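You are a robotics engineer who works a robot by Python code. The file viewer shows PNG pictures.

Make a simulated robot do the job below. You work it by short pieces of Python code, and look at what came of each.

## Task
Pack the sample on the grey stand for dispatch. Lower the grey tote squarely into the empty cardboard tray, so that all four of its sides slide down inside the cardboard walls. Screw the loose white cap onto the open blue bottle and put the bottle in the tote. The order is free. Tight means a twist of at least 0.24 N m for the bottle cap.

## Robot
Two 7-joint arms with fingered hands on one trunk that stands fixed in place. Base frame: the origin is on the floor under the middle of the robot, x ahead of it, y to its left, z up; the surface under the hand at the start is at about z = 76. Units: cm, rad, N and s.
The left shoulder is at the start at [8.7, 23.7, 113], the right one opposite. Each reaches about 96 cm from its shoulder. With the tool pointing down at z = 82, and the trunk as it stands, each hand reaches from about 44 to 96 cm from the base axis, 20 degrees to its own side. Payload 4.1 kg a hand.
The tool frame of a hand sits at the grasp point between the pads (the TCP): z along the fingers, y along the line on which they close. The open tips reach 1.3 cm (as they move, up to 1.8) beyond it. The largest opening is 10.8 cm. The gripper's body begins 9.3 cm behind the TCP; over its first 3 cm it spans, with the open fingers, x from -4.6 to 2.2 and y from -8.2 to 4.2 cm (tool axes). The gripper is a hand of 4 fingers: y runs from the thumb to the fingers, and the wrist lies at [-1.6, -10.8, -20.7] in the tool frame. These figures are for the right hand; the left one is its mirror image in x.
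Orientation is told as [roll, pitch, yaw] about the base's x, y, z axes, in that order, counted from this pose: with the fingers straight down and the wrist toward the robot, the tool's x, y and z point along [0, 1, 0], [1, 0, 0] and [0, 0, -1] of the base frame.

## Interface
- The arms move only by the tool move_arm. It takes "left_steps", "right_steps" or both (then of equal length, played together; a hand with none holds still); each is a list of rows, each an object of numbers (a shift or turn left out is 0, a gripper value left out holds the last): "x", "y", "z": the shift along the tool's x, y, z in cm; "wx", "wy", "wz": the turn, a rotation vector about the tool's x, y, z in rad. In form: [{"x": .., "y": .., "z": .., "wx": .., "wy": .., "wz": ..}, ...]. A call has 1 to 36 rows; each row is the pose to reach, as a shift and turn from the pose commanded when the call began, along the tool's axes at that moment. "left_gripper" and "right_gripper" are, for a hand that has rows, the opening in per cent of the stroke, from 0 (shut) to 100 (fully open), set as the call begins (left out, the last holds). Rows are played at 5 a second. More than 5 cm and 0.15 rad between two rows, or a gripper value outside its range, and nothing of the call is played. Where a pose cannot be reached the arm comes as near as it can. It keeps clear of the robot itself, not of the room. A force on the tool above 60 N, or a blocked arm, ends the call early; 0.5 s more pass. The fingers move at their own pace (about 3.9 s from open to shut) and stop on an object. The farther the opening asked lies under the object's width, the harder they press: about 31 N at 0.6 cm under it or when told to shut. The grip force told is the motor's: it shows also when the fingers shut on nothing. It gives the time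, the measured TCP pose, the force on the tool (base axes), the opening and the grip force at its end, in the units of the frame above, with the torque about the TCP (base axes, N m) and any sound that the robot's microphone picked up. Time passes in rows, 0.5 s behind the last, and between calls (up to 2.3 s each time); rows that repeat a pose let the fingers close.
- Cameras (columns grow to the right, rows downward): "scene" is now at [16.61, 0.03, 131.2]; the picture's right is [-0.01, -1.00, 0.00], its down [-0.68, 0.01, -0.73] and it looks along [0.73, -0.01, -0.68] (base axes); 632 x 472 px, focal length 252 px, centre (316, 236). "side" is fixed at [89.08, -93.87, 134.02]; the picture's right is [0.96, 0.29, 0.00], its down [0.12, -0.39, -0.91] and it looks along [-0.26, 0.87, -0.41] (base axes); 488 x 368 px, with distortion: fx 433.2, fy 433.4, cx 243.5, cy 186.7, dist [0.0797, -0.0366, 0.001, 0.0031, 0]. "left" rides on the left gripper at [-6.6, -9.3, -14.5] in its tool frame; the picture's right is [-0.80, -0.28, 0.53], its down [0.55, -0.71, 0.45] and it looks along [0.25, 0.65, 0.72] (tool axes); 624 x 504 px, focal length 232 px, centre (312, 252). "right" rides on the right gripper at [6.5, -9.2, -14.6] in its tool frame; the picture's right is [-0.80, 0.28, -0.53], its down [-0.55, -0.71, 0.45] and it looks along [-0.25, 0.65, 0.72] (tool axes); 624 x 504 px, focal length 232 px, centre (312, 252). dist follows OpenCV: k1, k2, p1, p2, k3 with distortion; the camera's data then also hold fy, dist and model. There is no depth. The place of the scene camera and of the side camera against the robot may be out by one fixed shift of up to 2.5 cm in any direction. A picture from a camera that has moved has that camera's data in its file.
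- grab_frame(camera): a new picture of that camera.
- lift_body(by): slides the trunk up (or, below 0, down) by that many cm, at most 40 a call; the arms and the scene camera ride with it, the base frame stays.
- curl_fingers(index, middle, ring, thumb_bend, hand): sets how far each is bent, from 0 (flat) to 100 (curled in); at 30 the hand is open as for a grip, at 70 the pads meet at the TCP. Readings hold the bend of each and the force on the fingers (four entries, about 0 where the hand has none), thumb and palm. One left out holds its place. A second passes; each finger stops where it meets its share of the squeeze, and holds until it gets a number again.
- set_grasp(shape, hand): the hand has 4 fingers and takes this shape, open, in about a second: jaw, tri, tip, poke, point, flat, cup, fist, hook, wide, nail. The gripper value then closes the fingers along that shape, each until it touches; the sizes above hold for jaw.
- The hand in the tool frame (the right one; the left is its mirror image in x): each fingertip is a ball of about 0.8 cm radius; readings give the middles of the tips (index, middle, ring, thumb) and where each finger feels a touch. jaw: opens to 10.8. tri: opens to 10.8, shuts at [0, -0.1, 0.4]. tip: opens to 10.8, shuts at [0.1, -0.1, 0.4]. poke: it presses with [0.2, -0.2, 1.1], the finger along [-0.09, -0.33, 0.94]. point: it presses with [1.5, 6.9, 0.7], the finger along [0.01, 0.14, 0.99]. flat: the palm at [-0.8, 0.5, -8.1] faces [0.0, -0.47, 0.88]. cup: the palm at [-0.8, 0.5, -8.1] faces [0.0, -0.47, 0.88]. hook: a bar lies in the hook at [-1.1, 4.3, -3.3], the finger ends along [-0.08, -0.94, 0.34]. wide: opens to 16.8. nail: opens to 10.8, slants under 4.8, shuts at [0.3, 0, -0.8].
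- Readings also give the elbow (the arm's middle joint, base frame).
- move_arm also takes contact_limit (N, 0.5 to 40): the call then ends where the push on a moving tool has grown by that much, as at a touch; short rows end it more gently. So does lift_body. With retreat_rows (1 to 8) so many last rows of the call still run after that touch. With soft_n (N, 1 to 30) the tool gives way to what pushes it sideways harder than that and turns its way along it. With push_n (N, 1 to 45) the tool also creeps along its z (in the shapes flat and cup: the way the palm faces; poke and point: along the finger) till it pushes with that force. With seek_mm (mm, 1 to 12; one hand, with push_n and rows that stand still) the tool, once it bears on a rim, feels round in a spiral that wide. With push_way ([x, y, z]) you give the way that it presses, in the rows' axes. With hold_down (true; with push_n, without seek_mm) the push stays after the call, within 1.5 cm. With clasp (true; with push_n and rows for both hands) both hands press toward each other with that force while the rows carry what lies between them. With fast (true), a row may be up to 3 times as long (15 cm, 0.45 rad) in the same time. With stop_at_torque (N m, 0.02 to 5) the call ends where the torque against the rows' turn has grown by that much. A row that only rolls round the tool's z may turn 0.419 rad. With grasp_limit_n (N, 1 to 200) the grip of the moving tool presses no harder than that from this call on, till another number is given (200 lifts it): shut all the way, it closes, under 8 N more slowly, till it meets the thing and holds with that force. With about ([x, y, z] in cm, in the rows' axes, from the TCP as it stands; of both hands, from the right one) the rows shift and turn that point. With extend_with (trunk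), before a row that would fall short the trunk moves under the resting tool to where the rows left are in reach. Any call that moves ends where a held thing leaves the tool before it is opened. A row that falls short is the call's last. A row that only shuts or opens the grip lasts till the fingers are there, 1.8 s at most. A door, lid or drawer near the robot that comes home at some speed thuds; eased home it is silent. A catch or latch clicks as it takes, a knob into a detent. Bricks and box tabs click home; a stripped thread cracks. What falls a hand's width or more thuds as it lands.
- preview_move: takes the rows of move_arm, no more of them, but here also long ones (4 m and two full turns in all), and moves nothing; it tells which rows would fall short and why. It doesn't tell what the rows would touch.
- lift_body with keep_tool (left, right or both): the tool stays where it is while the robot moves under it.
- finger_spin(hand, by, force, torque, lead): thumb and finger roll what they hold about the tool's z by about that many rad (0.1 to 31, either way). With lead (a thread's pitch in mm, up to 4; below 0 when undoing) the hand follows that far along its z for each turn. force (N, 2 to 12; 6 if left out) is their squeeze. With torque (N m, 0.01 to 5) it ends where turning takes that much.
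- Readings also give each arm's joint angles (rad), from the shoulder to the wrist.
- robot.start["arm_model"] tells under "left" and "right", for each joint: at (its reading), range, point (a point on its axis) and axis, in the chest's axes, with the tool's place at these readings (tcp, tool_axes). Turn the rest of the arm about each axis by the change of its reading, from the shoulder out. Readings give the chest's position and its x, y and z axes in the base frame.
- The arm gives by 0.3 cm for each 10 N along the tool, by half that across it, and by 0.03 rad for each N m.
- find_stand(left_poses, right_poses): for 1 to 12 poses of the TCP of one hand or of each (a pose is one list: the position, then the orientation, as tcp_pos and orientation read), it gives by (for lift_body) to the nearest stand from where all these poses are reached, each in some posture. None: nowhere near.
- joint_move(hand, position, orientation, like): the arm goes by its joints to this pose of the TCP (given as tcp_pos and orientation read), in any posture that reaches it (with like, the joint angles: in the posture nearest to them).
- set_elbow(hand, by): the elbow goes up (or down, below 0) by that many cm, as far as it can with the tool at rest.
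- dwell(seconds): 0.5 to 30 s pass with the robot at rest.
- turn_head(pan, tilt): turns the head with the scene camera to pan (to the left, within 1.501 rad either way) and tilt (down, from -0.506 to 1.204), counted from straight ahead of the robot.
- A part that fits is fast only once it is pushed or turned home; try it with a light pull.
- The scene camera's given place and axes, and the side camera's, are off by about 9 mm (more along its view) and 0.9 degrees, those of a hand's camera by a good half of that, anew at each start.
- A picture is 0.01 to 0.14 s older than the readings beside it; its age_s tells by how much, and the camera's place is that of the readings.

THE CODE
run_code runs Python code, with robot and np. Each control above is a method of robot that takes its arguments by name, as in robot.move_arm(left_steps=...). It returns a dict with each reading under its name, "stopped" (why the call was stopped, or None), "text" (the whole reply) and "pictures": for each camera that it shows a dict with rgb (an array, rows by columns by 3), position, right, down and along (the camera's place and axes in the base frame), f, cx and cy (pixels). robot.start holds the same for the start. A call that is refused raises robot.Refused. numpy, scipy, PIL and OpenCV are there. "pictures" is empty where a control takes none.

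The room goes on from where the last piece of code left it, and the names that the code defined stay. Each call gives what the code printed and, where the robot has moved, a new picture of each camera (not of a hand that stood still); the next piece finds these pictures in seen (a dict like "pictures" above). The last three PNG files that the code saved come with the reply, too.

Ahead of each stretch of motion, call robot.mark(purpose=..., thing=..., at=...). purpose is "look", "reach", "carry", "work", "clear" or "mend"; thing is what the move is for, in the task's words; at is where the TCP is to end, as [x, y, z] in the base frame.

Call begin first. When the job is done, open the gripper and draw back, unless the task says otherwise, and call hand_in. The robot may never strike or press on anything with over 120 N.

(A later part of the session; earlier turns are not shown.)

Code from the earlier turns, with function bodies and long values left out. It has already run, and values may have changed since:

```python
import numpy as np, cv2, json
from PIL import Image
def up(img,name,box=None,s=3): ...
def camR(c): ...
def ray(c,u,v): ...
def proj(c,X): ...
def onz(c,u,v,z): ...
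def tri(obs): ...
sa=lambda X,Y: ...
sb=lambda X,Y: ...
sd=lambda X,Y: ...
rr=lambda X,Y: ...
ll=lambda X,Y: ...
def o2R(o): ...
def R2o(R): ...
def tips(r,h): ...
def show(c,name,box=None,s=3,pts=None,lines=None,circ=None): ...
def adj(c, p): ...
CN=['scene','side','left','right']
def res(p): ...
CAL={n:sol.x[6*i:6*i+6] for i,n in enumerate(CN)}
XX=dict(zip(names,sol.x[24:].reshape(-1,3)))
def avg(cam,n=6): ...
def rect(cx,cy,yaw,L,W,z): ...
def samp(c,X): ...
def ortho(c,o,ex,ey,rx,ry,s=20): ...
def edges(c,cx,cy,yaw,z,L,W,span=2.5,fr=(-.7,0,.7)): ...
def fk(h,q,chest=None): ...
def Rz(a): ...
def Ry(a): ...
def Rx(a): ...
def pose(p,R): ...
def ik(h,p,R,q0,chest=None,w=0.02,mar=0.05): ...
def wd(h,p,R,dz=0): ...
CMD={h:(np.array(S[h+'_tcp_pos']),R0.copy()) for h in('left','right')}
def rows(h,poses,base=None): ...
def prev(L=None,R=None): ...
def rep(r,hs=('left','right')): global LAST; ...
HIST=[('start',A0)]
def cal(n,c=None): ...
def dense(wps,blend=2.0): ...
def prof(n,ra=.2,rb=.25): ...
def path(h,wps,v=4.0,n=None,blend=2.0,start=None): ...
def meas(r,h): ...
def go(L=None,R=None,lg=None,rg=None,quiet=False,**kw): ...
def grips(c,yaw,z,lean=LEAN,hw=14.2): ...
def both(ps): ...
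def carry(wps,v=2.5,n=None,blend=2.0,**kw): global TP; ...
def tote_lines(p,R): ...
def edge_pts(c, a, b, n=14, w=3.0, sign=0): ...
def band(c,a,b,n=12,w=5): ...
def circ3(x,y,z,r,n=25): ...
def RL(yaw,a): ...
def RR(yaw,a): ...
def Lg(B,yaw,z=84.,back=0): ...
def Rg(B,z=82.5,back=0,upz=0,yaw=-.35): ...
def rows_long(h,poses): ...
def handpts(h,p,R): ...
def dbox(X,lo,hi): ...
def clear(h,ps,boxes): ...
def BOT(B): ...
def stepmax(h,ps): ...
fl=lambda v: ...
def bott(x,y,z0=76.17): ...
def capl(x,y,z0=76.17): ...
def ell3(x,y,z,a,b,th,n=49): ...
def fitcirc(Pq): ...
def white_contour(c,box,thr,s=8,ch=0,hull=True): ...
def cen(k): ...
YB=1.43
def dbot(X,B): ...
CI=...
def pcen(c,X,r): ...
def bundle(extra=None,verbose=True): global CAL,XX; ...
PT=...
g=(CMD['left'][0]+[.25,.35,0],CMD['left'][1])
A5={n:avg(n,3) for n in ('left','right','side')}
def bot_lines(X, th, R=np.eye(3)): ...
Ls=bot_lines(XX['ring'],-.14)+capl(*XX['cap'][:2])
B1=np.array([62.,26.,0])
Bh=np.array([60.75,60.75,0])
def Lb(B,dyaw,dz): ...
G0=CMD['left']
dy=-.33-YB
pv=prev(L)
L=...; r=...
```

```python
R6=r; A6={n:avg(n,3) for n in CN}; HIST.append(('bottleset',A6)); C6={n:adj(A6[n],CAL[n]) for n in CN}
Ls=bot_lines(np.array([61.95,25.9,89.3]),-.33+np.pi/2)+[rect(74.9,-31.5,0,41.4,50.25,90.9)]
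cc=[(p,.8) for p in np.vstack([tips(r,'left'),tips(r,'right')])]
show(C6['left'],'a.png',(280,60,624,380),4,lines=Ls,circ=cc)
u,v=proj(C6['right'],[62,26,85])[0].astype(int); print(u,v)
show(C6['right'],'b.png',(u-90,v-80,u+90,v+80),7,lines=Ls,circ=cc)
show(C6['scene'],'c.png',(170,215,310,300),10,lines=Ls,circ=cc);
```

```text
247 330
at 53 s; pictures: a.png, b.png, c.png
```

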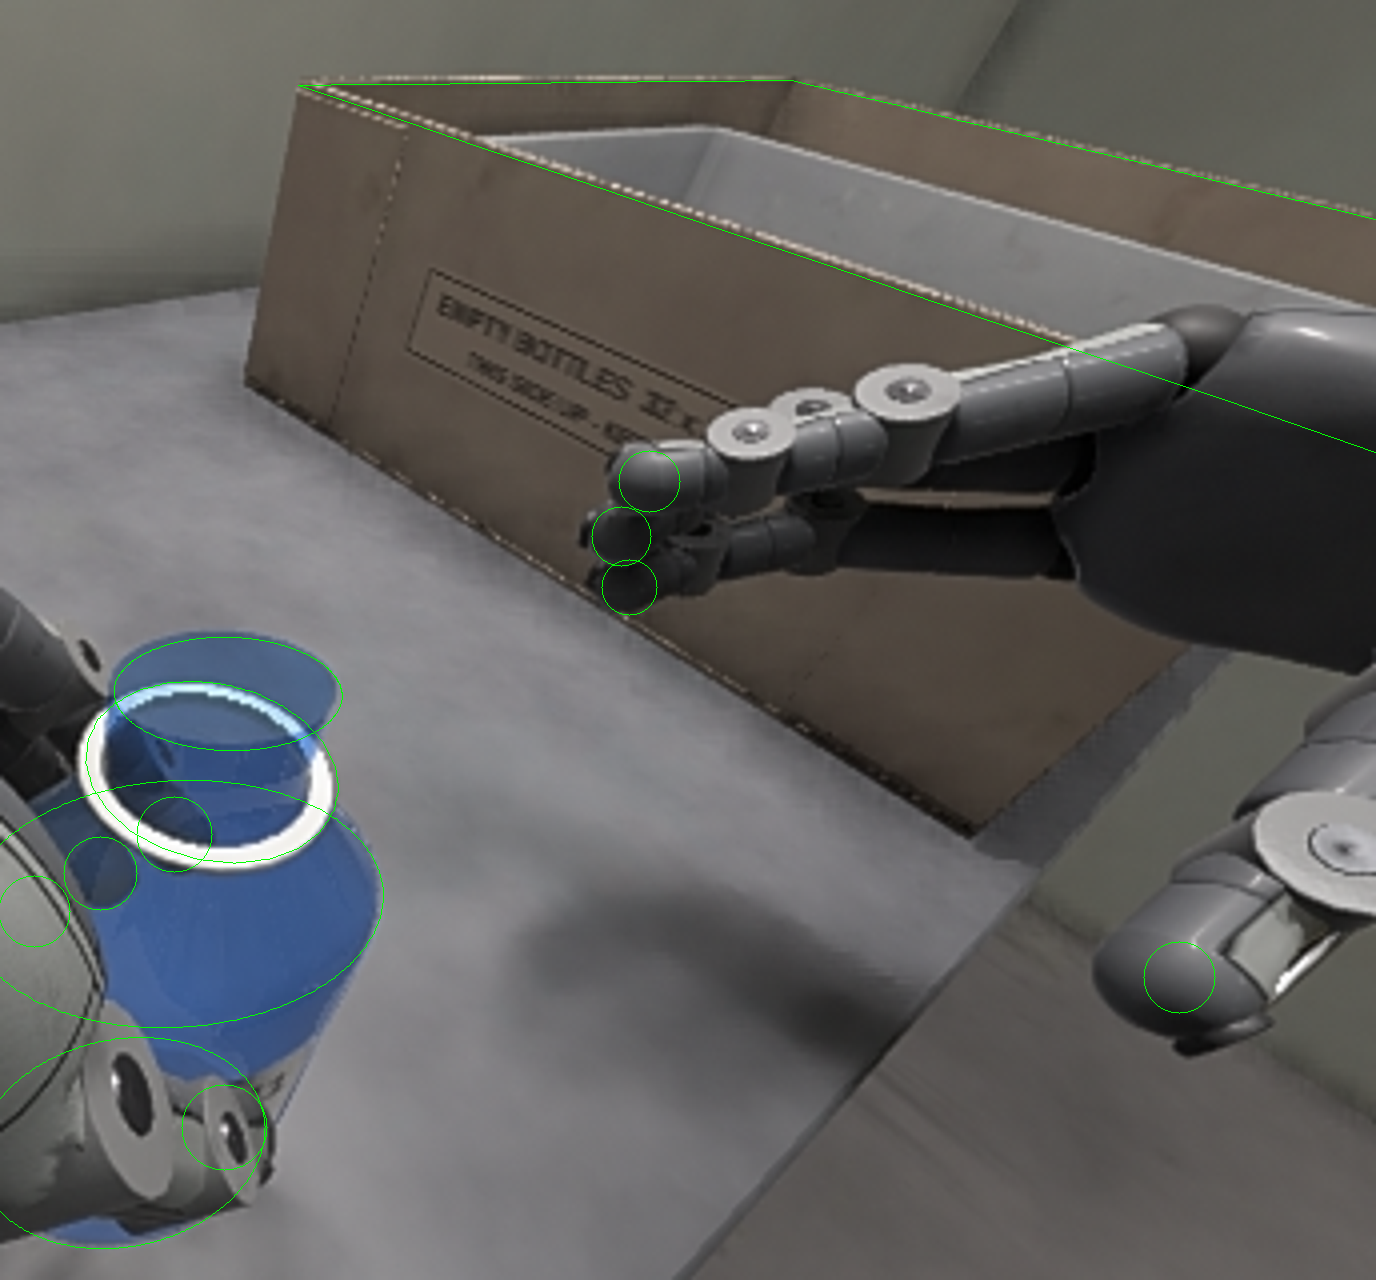

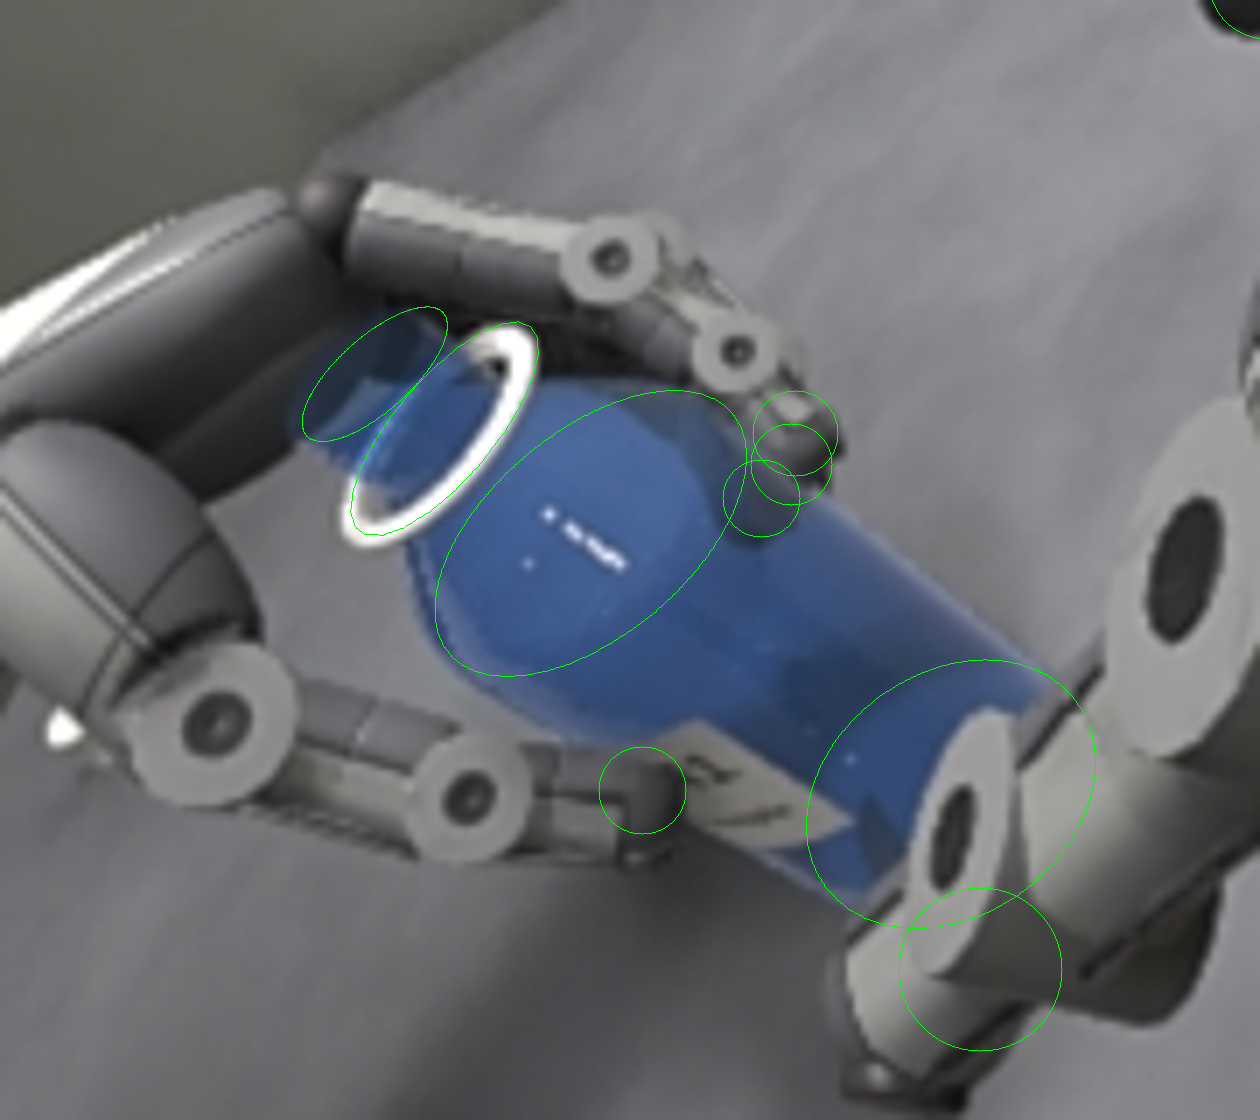

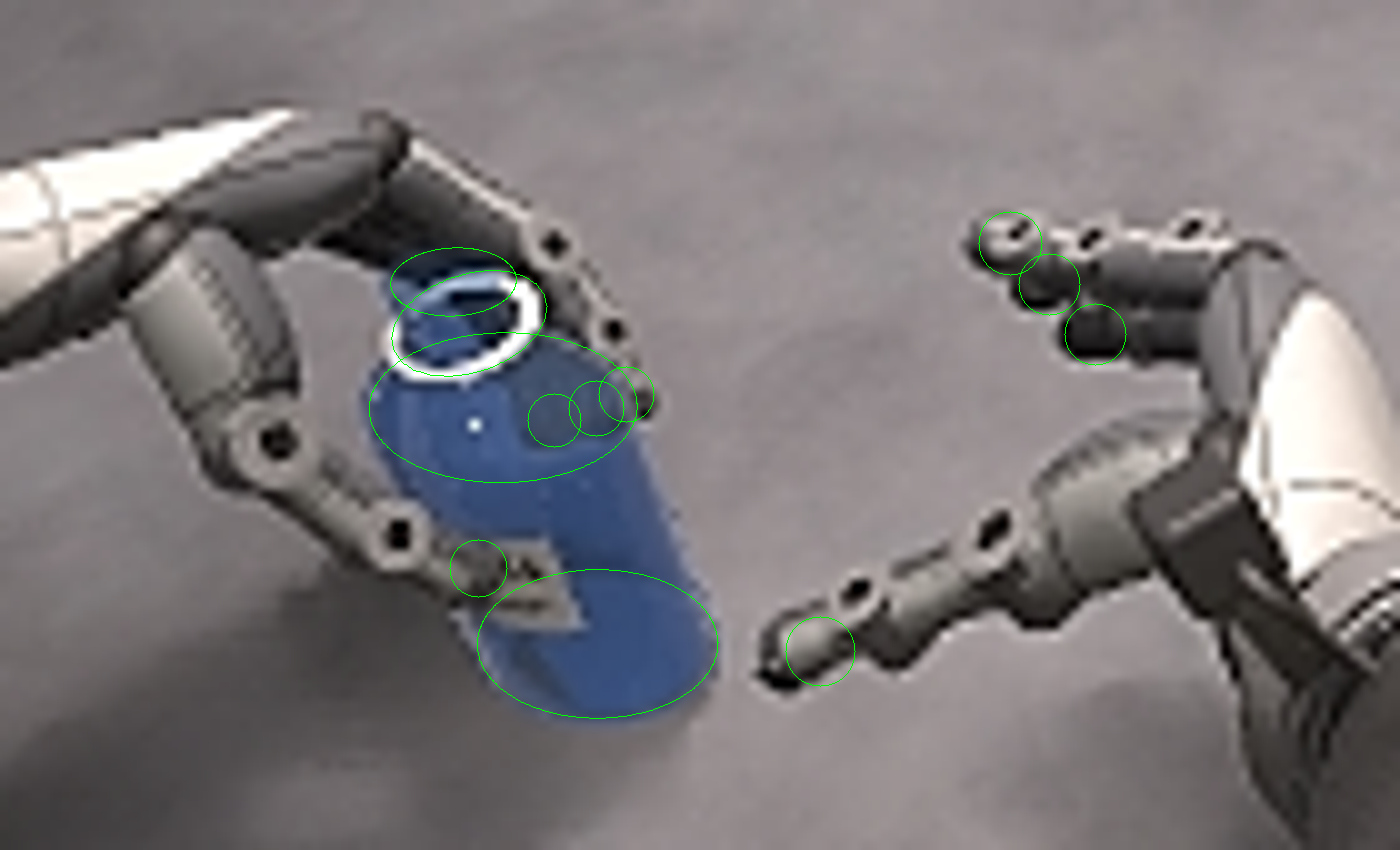

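```python
XX['ring1']=np.array([61.85,26,89.3])
CI+=[('left',A6['left'],'ring1',np.array([280+207/4,60+777/4]),.7),('right',A6['right'],'ring1',np.array([157+439/7,250+437/7]),.6),('scene',A6['scene'],'ring1',np.array([170+46.4,215+32.8]),.6)]
PT+=[('left',A6['left'],'trayFL',280+299/4,60+79/4,1.),('left',A6['left'],'trayNLb',280+972/4,60+839/4,1.)]
bundle()
B1=np.array([*XX['ring1'][:2],0]); CAP=np.array([*XX['cap'][:2],0])
robot.mark(purpose='clear',thing='blue bottle',at=fl(CMD['left'][0]))
r=go([CMD['left']],lg=85)
p,R=CMD['left']; YC=.5
L=path('left',[(p-8*R[:,2]+Rz(-.33)@[0,3,0],R),(CAP+[0,0,87.],RL(YC,0)),(CAP+[0,0,82.],RL(YC,0))],v=3.2,blend=1.5)
Rr_=path('right',[Rg(B1,back=4,upz=1.5,yaw=-.33),Rg(B1,yaw=-.33)],n=len(L)-5,blend=1.2); Rr_=[CMD['right']]*5+Rr_
print([round(float(min(dbot(X,B1)-r_ for X,r_ in handpts('left',p,R))),1) for p,R in L])
pv=prev(L,Rr_);print(len(L),pv['text'])
if 'every row' in pv['text'] and r['left_gripper_width']>7.5:
    robot.mark(purpose='reach',thing='white cap',at=fl(CAP+[0,0,77.5]))
    r=go(L,Rr_,lg=100,rg=85)
```

```text
cost 17.00748047537912
[[-1.684 -1.924 -0.61   0.007 -0.006  0.019]
 [ 1.235 -0.883  0.559 -0.002  0.001  0.001]
 [-0.824  0.206  0.272  0.004 -0.003  0.002]
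 [ 0.025  0.14   0.679 -0.005 -0.001  0.   ]]
cap [74.93 60.09 77.66]
ring [60.66 61.3  89.28]
ring1 [61.89 26.02 89.25]
tabFL [108.67  69.39  76.23]
tabNL [52.23 69.75 76.23]
toteFL [100.08  29.21  87.9 ]
toteFR [95.15 -0.36 87.9 ]
toteNL [60.75 35.21 87.9 ]
toteNR [56.08  6.44 87.89]
trayFL [95.55 -6.38 91.01]
trayNL [54.21 -6.35 90.98]
trayNLb [54.23 -6.39 76.25]
trayNR [ 54.21 -56.49  90.97]
[-0.7  0.2 -0.6 -0.1 -0.2 -0.3 -0.1 -0.5 -0.2  0.1 -0.4  0.3  0.2  0.4  0.2  0.1  0.4 -0.5 -0.6 -0.2  0.4 -0.3 -0.2 -0.4  0.   0.1  0.  -0.  -0.  -0.2]
t 55.3 stopped: None
  * left_mean force [-0.02, -0.23, 0.74]
  * right_mean force [-0.14, 0.16, -0.13]
  * left joints allow a turn about the tool's z of [1.92, -3.316]
left [62.36 25.37 83.54] dp [-0.12 -0.18  0.14] dR [-0.    -0.004  0.005] F [-1.2, 0.0, -0.4] T [-0.01, 0.0, -0.02] w 9.27 gf 0.1
   ff [0.0, 0.0, 0.1, 0.1, 0.0, 0.1] tips [[-0.9, 5.3, 0.5], [0.9, 5.37, 0.37], [2.84, 5.34, 0.0], [0.61, -5.39, 0.3]] q [0.4, 0.695, -0.068, 1.843, 1.337, -1.326, 0.384] elb [24.56, 46.96, 86.78]
chest [0.53, 0.14, 112.05]
[0.9, 1.3, 2.4, 4.6, 6.8, 8.8, 10.9, 13.0, 15.2, 17.4, 19.6, 20.7, 21.4, 22.3, 22.5, 21.9, 21.3, 21.0]
18 every row is in reach
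left fingertips at the last pose, as now bent (base frame): [[79.9, 61.7, 81.7], [79.1, 63.4, 81.8], [78.1, 65.0, 82.2], [69.8, 57.9, 81.9]]
right fingertips at the last pose, as now bent (base frame): [[67.5, 25.1, 83.1], [67.9, 24.3, 81.5], [67.5, 23.3, 80.0], [56.1, 28.1, 81.7]]
t 59.4 stopped: None
  * left joints allow a turn about the tool's z of [1.047, -1.222]
  * right joints allow a turn about the tool's z of [0.524, -0.524]
left [74.98 59.88 82.26] dp [ 0.05 -0.21  0.26] dR [-0.001  0.003  0.002] F [-0.5, -0.1, 0.2] T [-0.01, 0.0, 0.01] w 10.54 gf 0.0
   ff [0.0, 0.0, 0.0, 0.1, 0.0, 0.1] tips [[-0.79, 6.16, 0.35], [0.88, 6.14, 0.36], [2.82, 6.31, 0.1], [0.7, -6.08, 0.25]] q [0.688, 0.89, -0.309, 1.194, 0.6, -1.22, 0.623] elb [31.13, 50.11, 96.68]
right [61.95 26.29 82.46] dp [-0.01  0.08 -0.04] dR [-0.001  0.003 -0.001] F [0.1, 0.0, 0.0] T [0.0, -0.01, 0.01] w 9.35 gf 0.0
   ff [0.0, 0.0, 0.0, 0.1, 0.1, 0.0] tips [[0.83, 5.33, 0.45], [-1.05, 5.29, 0.57], [-2.67, 5.37, 0.01], [-0.62, -5.29, 0.31]] q [0.611, -0.016, -1.051, 1.457, -0.48, -0.808, 2.4] elb [29.75, -18.18, 81.3]
chest [0.5, 0.29, 112.19]
at 59 s; pictures: scene, right, left, side
```

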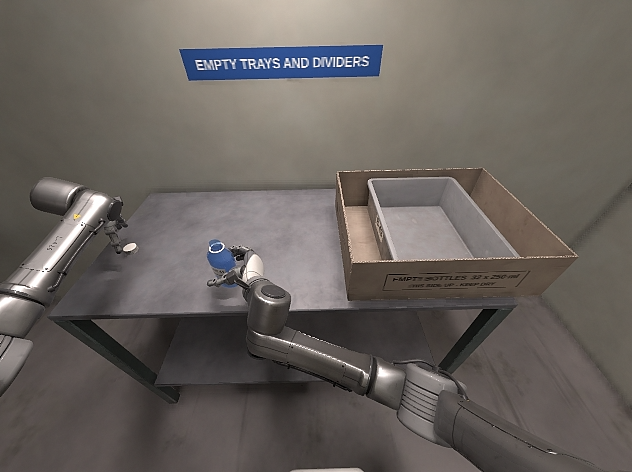

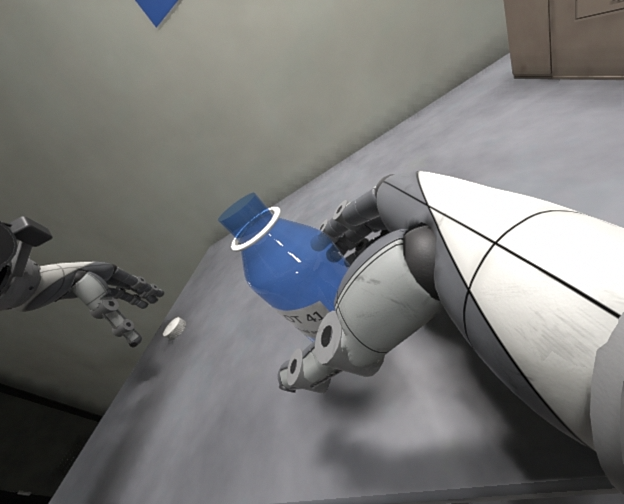

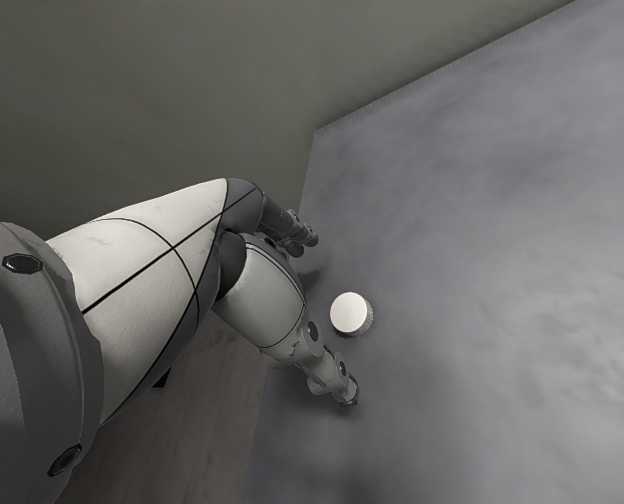

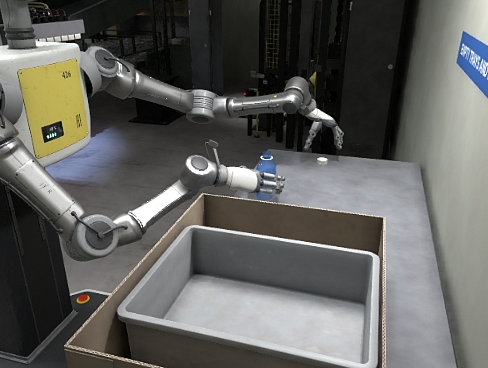

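```python
R7=r; A7={n:avg(n,3) for n in CN}; HIST.append(('precap',A7)); C7={n:adj(A7[n],CAL[n]) for n in CN}
def bc(k): return (k.max(0)+k.min(0))/2
kc=white_contour(C7['left'],(322,284,382,344),205,hull=False); print(np.round(fitcirc([onz(C7['left'],*p,77.66) for p in kc]),2))
kr=white_contour(C7['right'],(222,198,288,258),190); print(bc(kr),pcen(C7['right'],XX['ring1'],1.85))
Ls=bot_lines(XX['ring1'],-.33+np.pi/2)+capl(*CAP[:2])
cc=[(p,.8) for p in np.vstack([tips(r,'left'),tips(r,'right')])]
show(C7['left'],'a.png',(300,270,400,360),10,lines=Ls)
show(C7['right'],'b.png',(100,180,380,400),5,lines=Ls,circ=cc);
```

```text
[75.08 59.89  1.77]
[255.625 228.5  ] [255.39506545 229.78176619]
at 59 s; pictures: a.png, b.png
```

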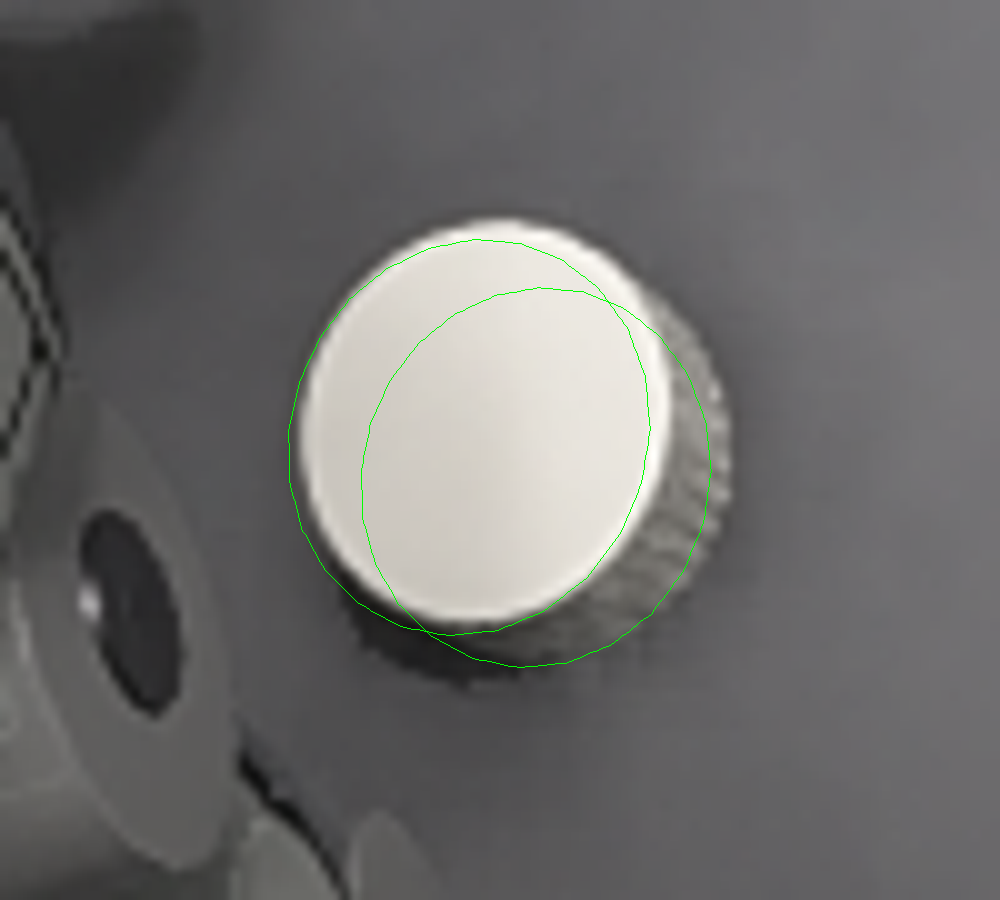

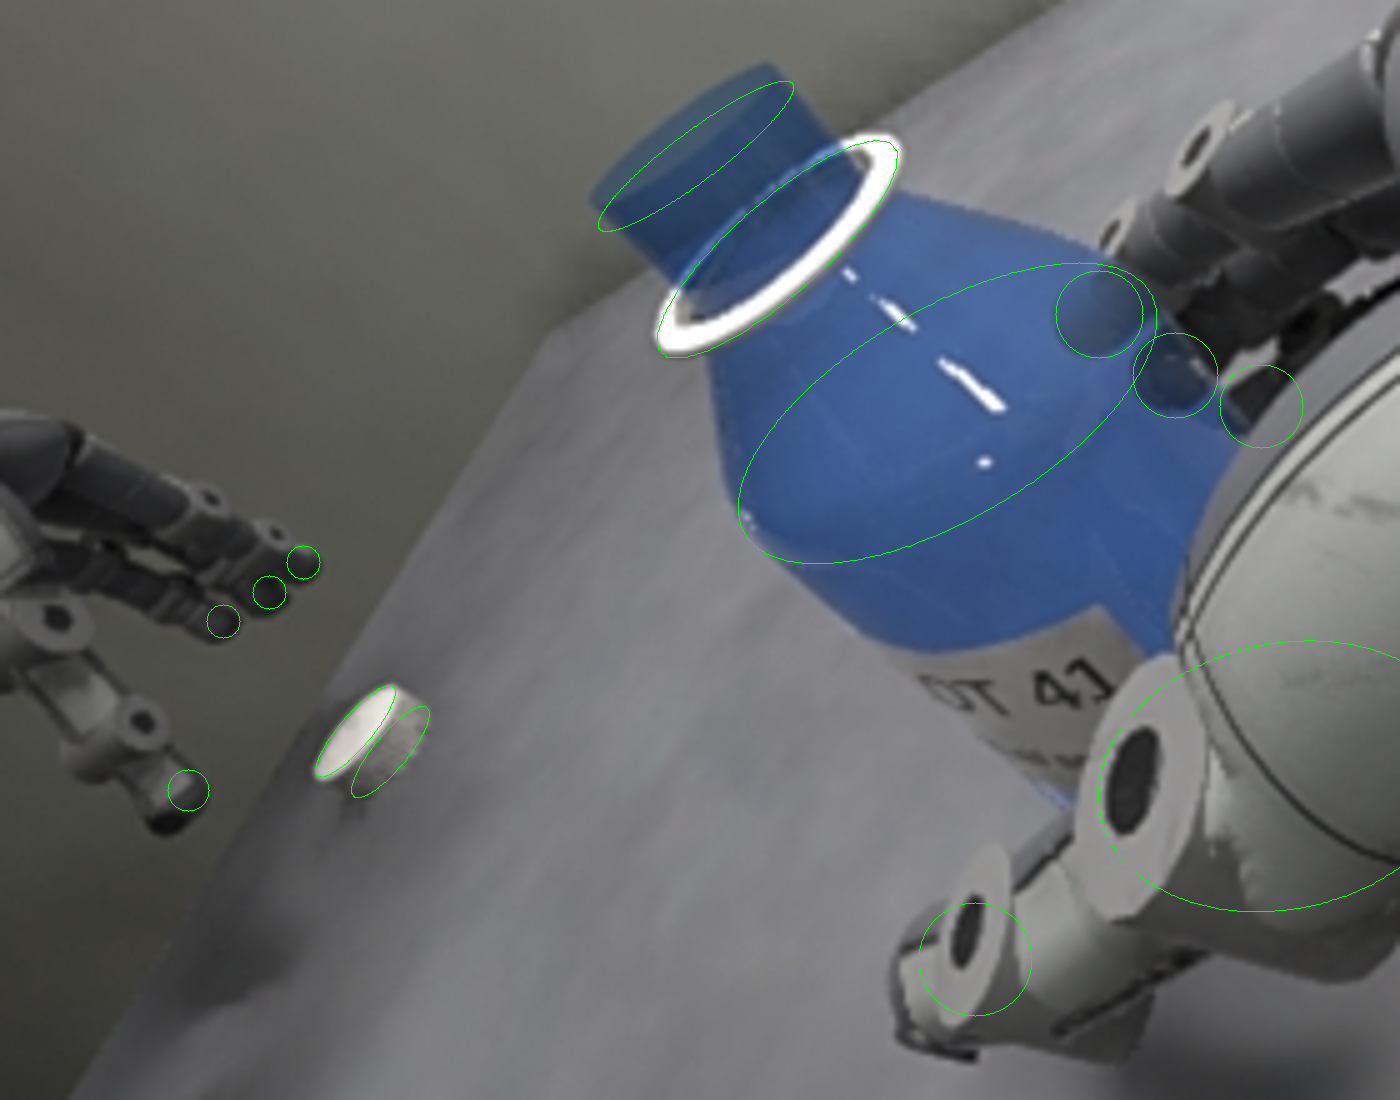

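```python
CI+=[('left',A7['left'],'cap',bc(kc),.5),('right',A7['right'],'ring1',bc(kr),.6)]
r=robot.set_grasp(shape='tri',hand='left'); rep(r,('left',)); print(r['left_bend'])
off=np.array(r['left_tcp_pos'])-CMD['left'][0]
tgt=np.array([75.02,59.93,77.95])-off
L=path('left',[(tgt,RL(YC,0))],n=13)
r=go(L,[CMD['right']]*13,lg=50,rg=0,grasp_limit_n=25,contact_limit=4)
```

```text
t 60.3 stopped: None
left [74.97 59.87 82.28] dp [ 0.04 -0.22  0.28] dR [-0.001  0.003  0.002] F [0.0, -0.5, -0.8] T [-0.02, -0.02, -0.01] w 10.55 gf 0.2
   ff [0.0, 0.1, 0.0, 0.1, 0.1, 0.0] tips [[-0.89, 6.08, 0.36], [0.88, 6.14, 0.36], [2.72, -0.82, -5.67], [0.7, -6.08, 0.25]] q [0.688, 0.89, -0.309, 1.194, 0.6, -1.22, 0.623] elb [31.13, 50.11, 96.68]
chest [0.49, 0.29, 112.19]
[30.0, 30.0, 93.0, 31.0]
t 63.4 stopped: None
  * right_touch [[0.8, 1.98, 0.41], [-0.99, 2.1, 0.39], [-2.72, 2.05, 0.1], [-0.39, -2.82, 0.1]]
  * left joints allow a turn about the tool's z of [0.873, -1.047]
  * right joints allow a turn about the tool's z of [0.524, -0.524]
left [74.98 60.11 77.8 ] dp [-0.   -0.04  0.13] dR [-0.001  0.003  0.002] F [-0.1, 0.6, -0.8] T [-0.03, -0.05, 0.01] w 5.31 gf 0.0
   ff [0.0, 0.0, 0.0, 0.1, 0.0, 0.1] tips [[-0.79, 3.53, 0.47], [0.92, 3.46, 0.33], [2.73, -0.75, -5.99], [0.34, -3.49, 0.34]] q [0.66, 0.85, -0.323, 1.131, 0.572, -1.134, 0.62] elb [30.89, 49.19, 95.15]
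right [61.96 26.28 82.47] dp [ 0.    0.07 -0.03] dR [-0.001  0.003 -0.001] F [-0.2, -0.2, 0.2] T [-0.01, 0.02, 0.04] w 3.78 gf 24.8
   ff [12.7, 8.2, 3.2, 0.1, 23.5, 0.1] tips [[0.87, 2.55, 0.42], [-0.92, 2.61, 0.59], [-2.61, 2.56, 0.03], [-0.35, -3.46, 0.38]] q [0.611, -0.016, -1.051, 1.457, -0.478, -0.81, 2.398] elb [29.75, -18.18, 81.3]
chest [0.49, 0.3, 112.19]
at 63 s; pictures: scene, right, left, side
```

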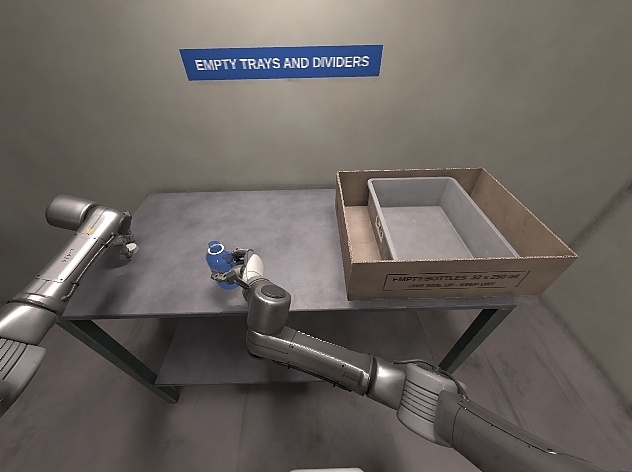

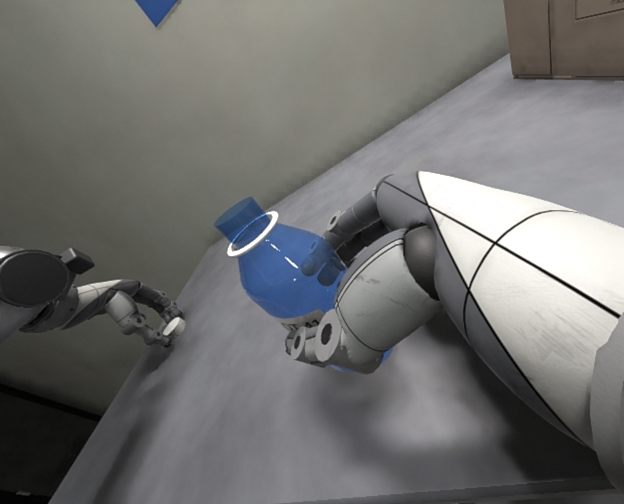

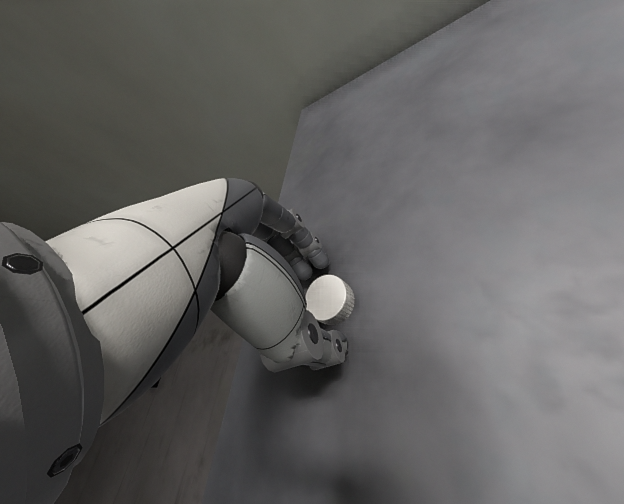

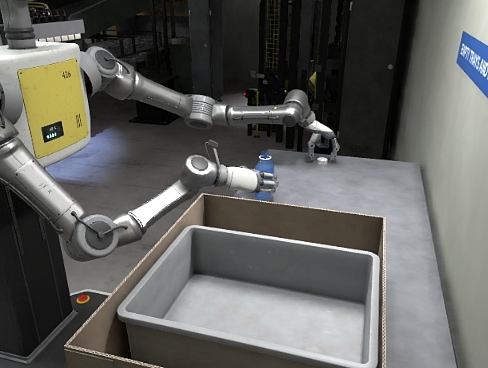

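```python
R8=r; A8={n:avg(n,3) for n in CN}; HIST.append(('atcap',A8)); C8={n:adj(A8[n],CAL[n]) for n in CN}
Ls=bot_lines(XX['ring1'],-.33+np.pi/2)+capl(75.02,59.93)
cc=[(p,.8) for p in np.vstack([tips(r,'left')[[0,1,3]],tips(r,'right')])]
show(C8['left'],'a.png',(275,230,385,375),8,lines=Ls,circ=cc[:3])
show(C8['right'],'b.png',(100,180,410,400),5,lines=Ls,circ=cc[:3]);
a=show(C7['side'],None,(245,145,290,210),14);b=show(C8['side'],None,(245,145,290,210),14)
c_=show(C7['scene'],None,(200,232,245,297),14);d=show(C8['scene'],None,(200,232,245,297),14)
Image.fromarray(np.vstack([np.hstack([a,b]),np.hstack([c_,d])])).resize((945,1365)).save('c.png')
```

```text
at 63 s; pictures: a.png, b.png, c.png
```

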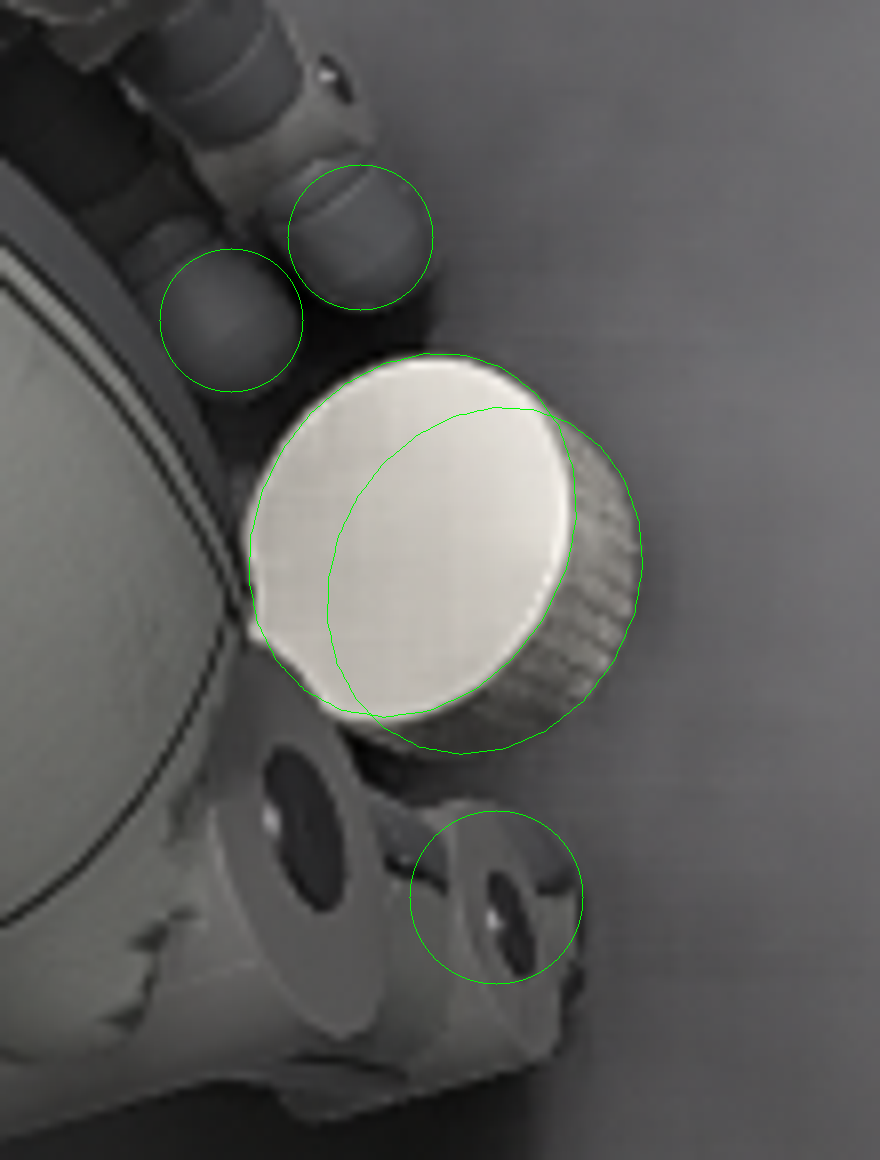

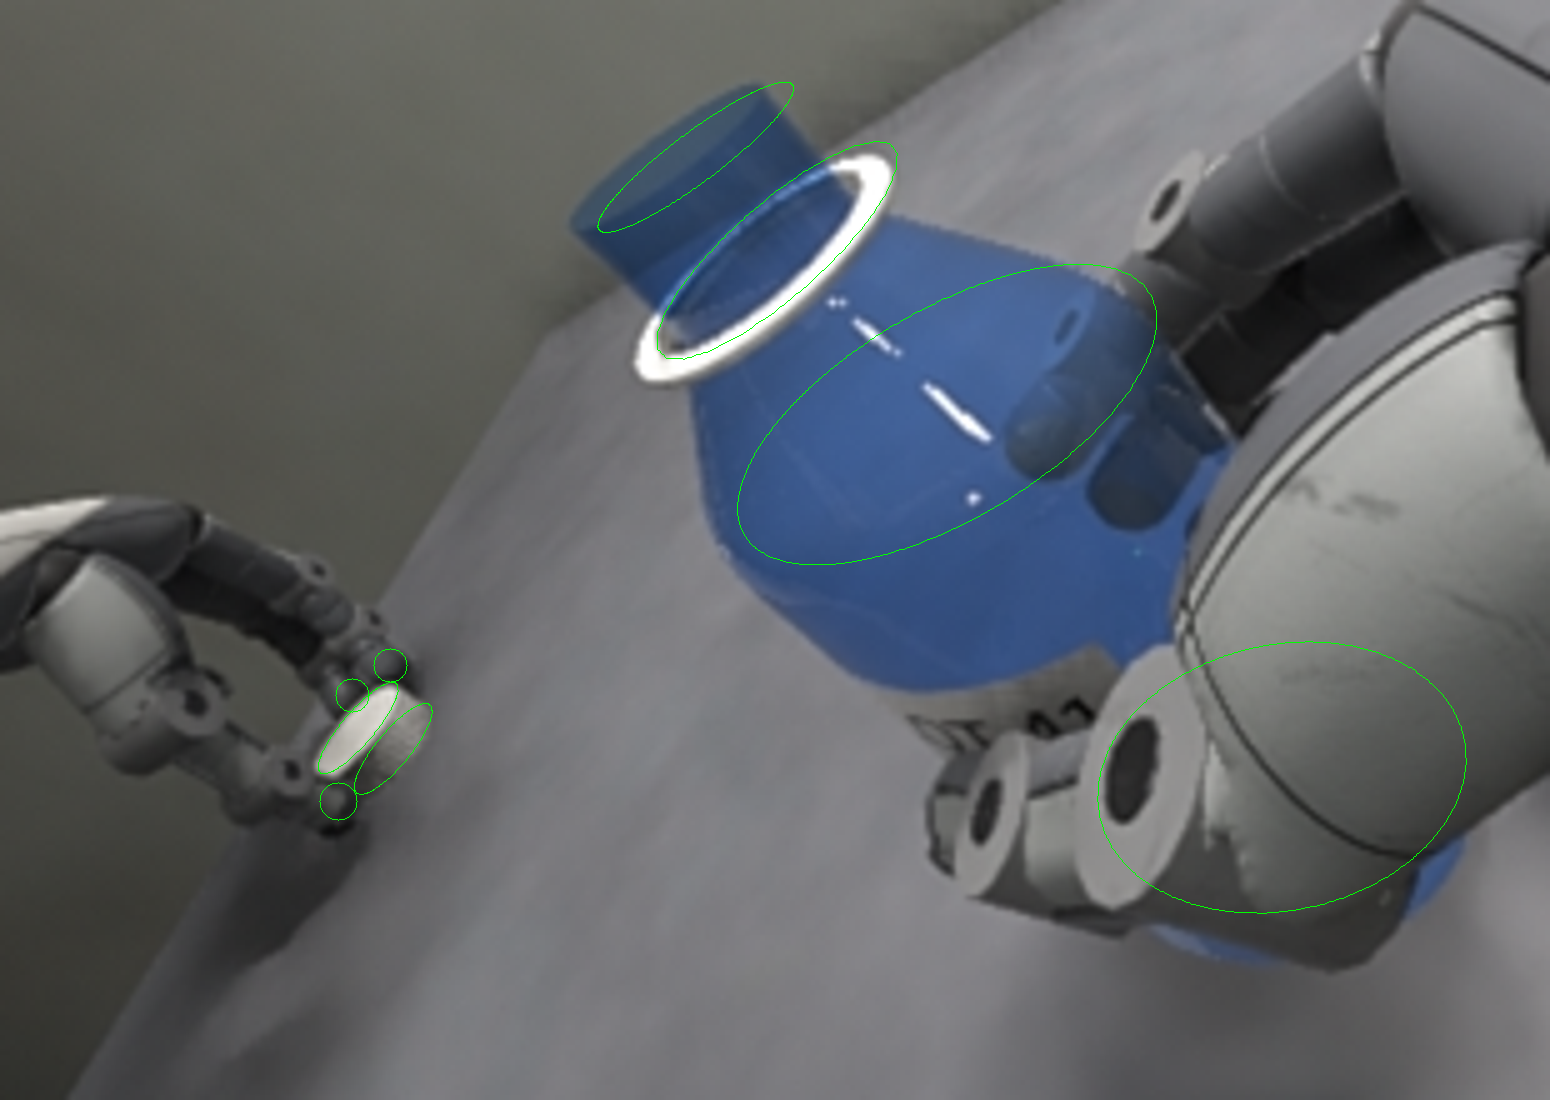

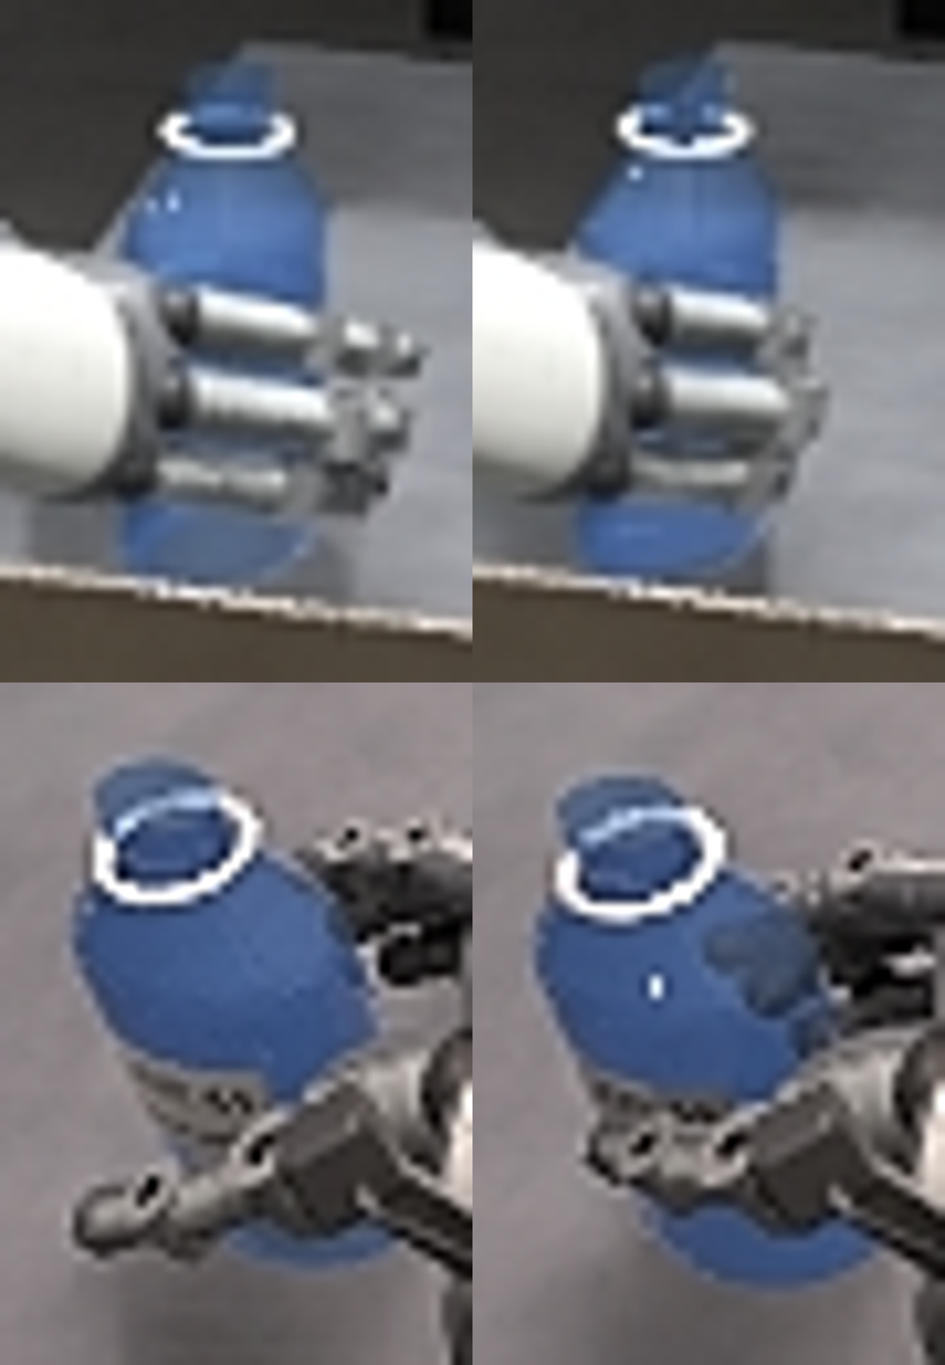

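```python
p,R=CMD['left']
L=[(p+[.24,-.16,-z],R) for z in (.15,.25,.33,.40,.47,.54,.6)]
r=go(L,contact_limit=2)
print(r['text'][:300])
```

```text
t 65.3 stopped: None
  * right_touch [[0.86, 1.93, 0.37], [-0.94, 2.06, 0.42], [-2.75, 2.14, 0.05], [-0.38, -2.96, 0.14]]
  * left joints allow a turn about the tool's z of [0.873, -1.047]
left [75.14 59.9  77.3 ] dp [-0.08 -0.09  0.23] dR [-0.001  0.003  0.002] F [0.0, -0.8, -0.6] T [0.01, 0.0, 0.0] w 5.31 gf 0.0
   ff [0.1, 0.2, 0.0, 0.0, 0.0, 0.0] tips [[-0.79, 3.53, 0.47], [0.92, 3.46, 0.33], [2.73, -0.75, -5.99], [0.34, -3.49, 0.34]] q [0.663, 0.84, -0.328, 1.114, 0.565, -1.121, 0.62] elb [31.27, 48.94, 94.7]
chest [0.49, 0.29, 112.19]
time_s: 65.3
left_tcp_pos: [75.14, 59.9, 77.3]
left_orientation: [0.0, 0.003, 0.502]
left_wrist_force: [0.0, -0.8, -0.6]
left_ft_torque: [0.01, 0.0, 0.0]
left_gripper_width: 5.31
left_gripper_force: 0.0
left_shape: tri
left_bend: [50.0, 50.0, 95.0, 51.0]
left_finger forces: [0.1, 0.2, 0.0, 0.0, 0.0,
at 65 s; pictures: scene, left, side
```

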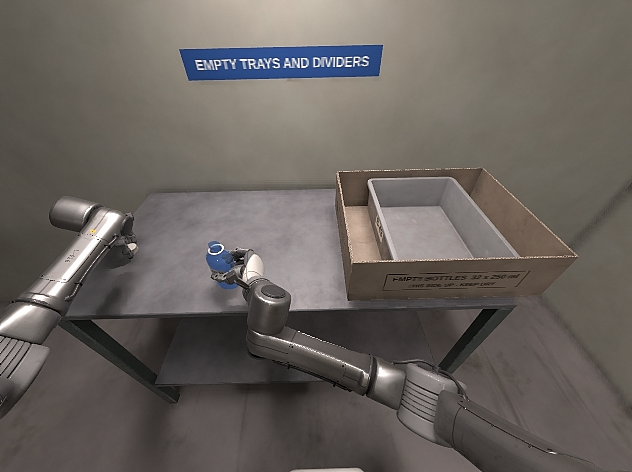

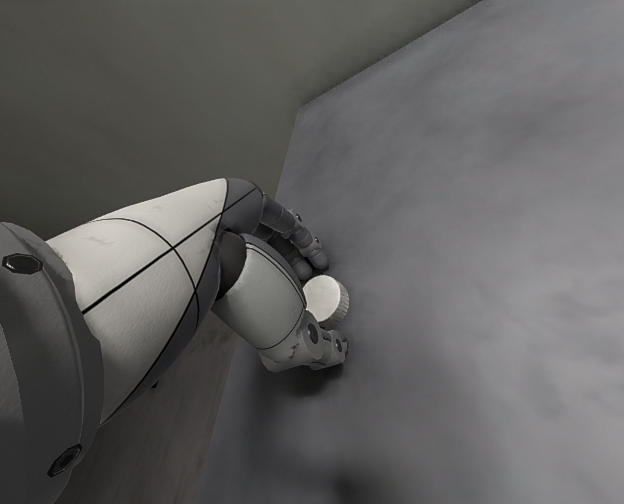

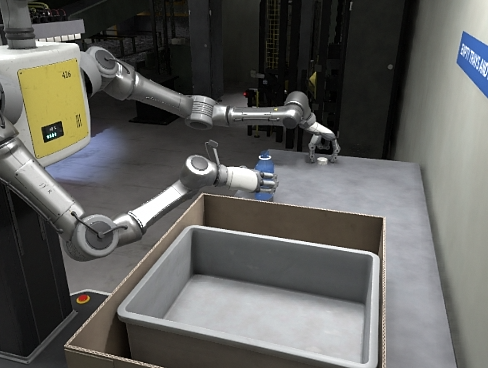

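```python
HIST.append(('atcap2',dict(seen)))
r=go([CMD['left']]*9,lg=0,grasp_limit_n=22)
R9=r; A9={n:avg(n,3) for n in ('left','right')}; C9={n:adj(A9[n],CAL[n]) for n in A9}
def cap_lines(r,ct,h=1.5,rad=1.8,Rc=np.eye(3)):
    p,R=meas(r,'left'); return [(circ3(0,0,z,rad,49)@Rc.T+ct)@R.T+p for z in(0,h)]
cc=[(p,.8) for p in tips(r,'left')[[0,1,3]]]
Ls=cap_lines(r,[.1,-.2,-.35])
show(C9['left'],'a.png',(275,230,385,375),8,lines=Ls,circ=cc)
show(C9['right'],'b.png',(140,290,210,360),14,lines=Ls);
```

```text
t 68.8 stopped: None
  * left_mean force [-0.01, -0.13, 0.8]
  * left_touch [[-0.7, 1.5, 0.4], [0.97, 1.62, 0.46], None, [0.26, -1.9, 0.16]]
  * right_mean force [-0.03, 0.17, -0.1]
  * right_touch [[0.88, 1.99, 0.43], [-0.94, 2.08, 0.44], [-2.72, 2.06, 0.05], [-0.37, -2.85, 0.17]]
  * left joints allow a turn about the tool's z of [0.873, -1.047]
left [75.13 59.89 77.32] dp [-0.09 -0.1   0.25] dR [-0.001  0.003  0.002] F [0.2, -0.2, 0.4] T [0.04, -0.01, 0.0] w 2.9 gf 14.8
   ff [6.1, 8.1, 0.0, 0.0, 14.3, 0.0] tips [[-0.95, 1.87, 0.41], [1.03, 2.13, 0.37], [2.7, -0.38, -7.1], [0.2, -2.53, 0.26]] q [0.663, 0.84, -0.328, 1.114, 0.565, -1.121, 0.62] elb [31.27, 48.94, 94.7]
chest [0.48, 0.28, 112.19]
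at 69 s; pictures: scene, left, side, a.png, b.png
```

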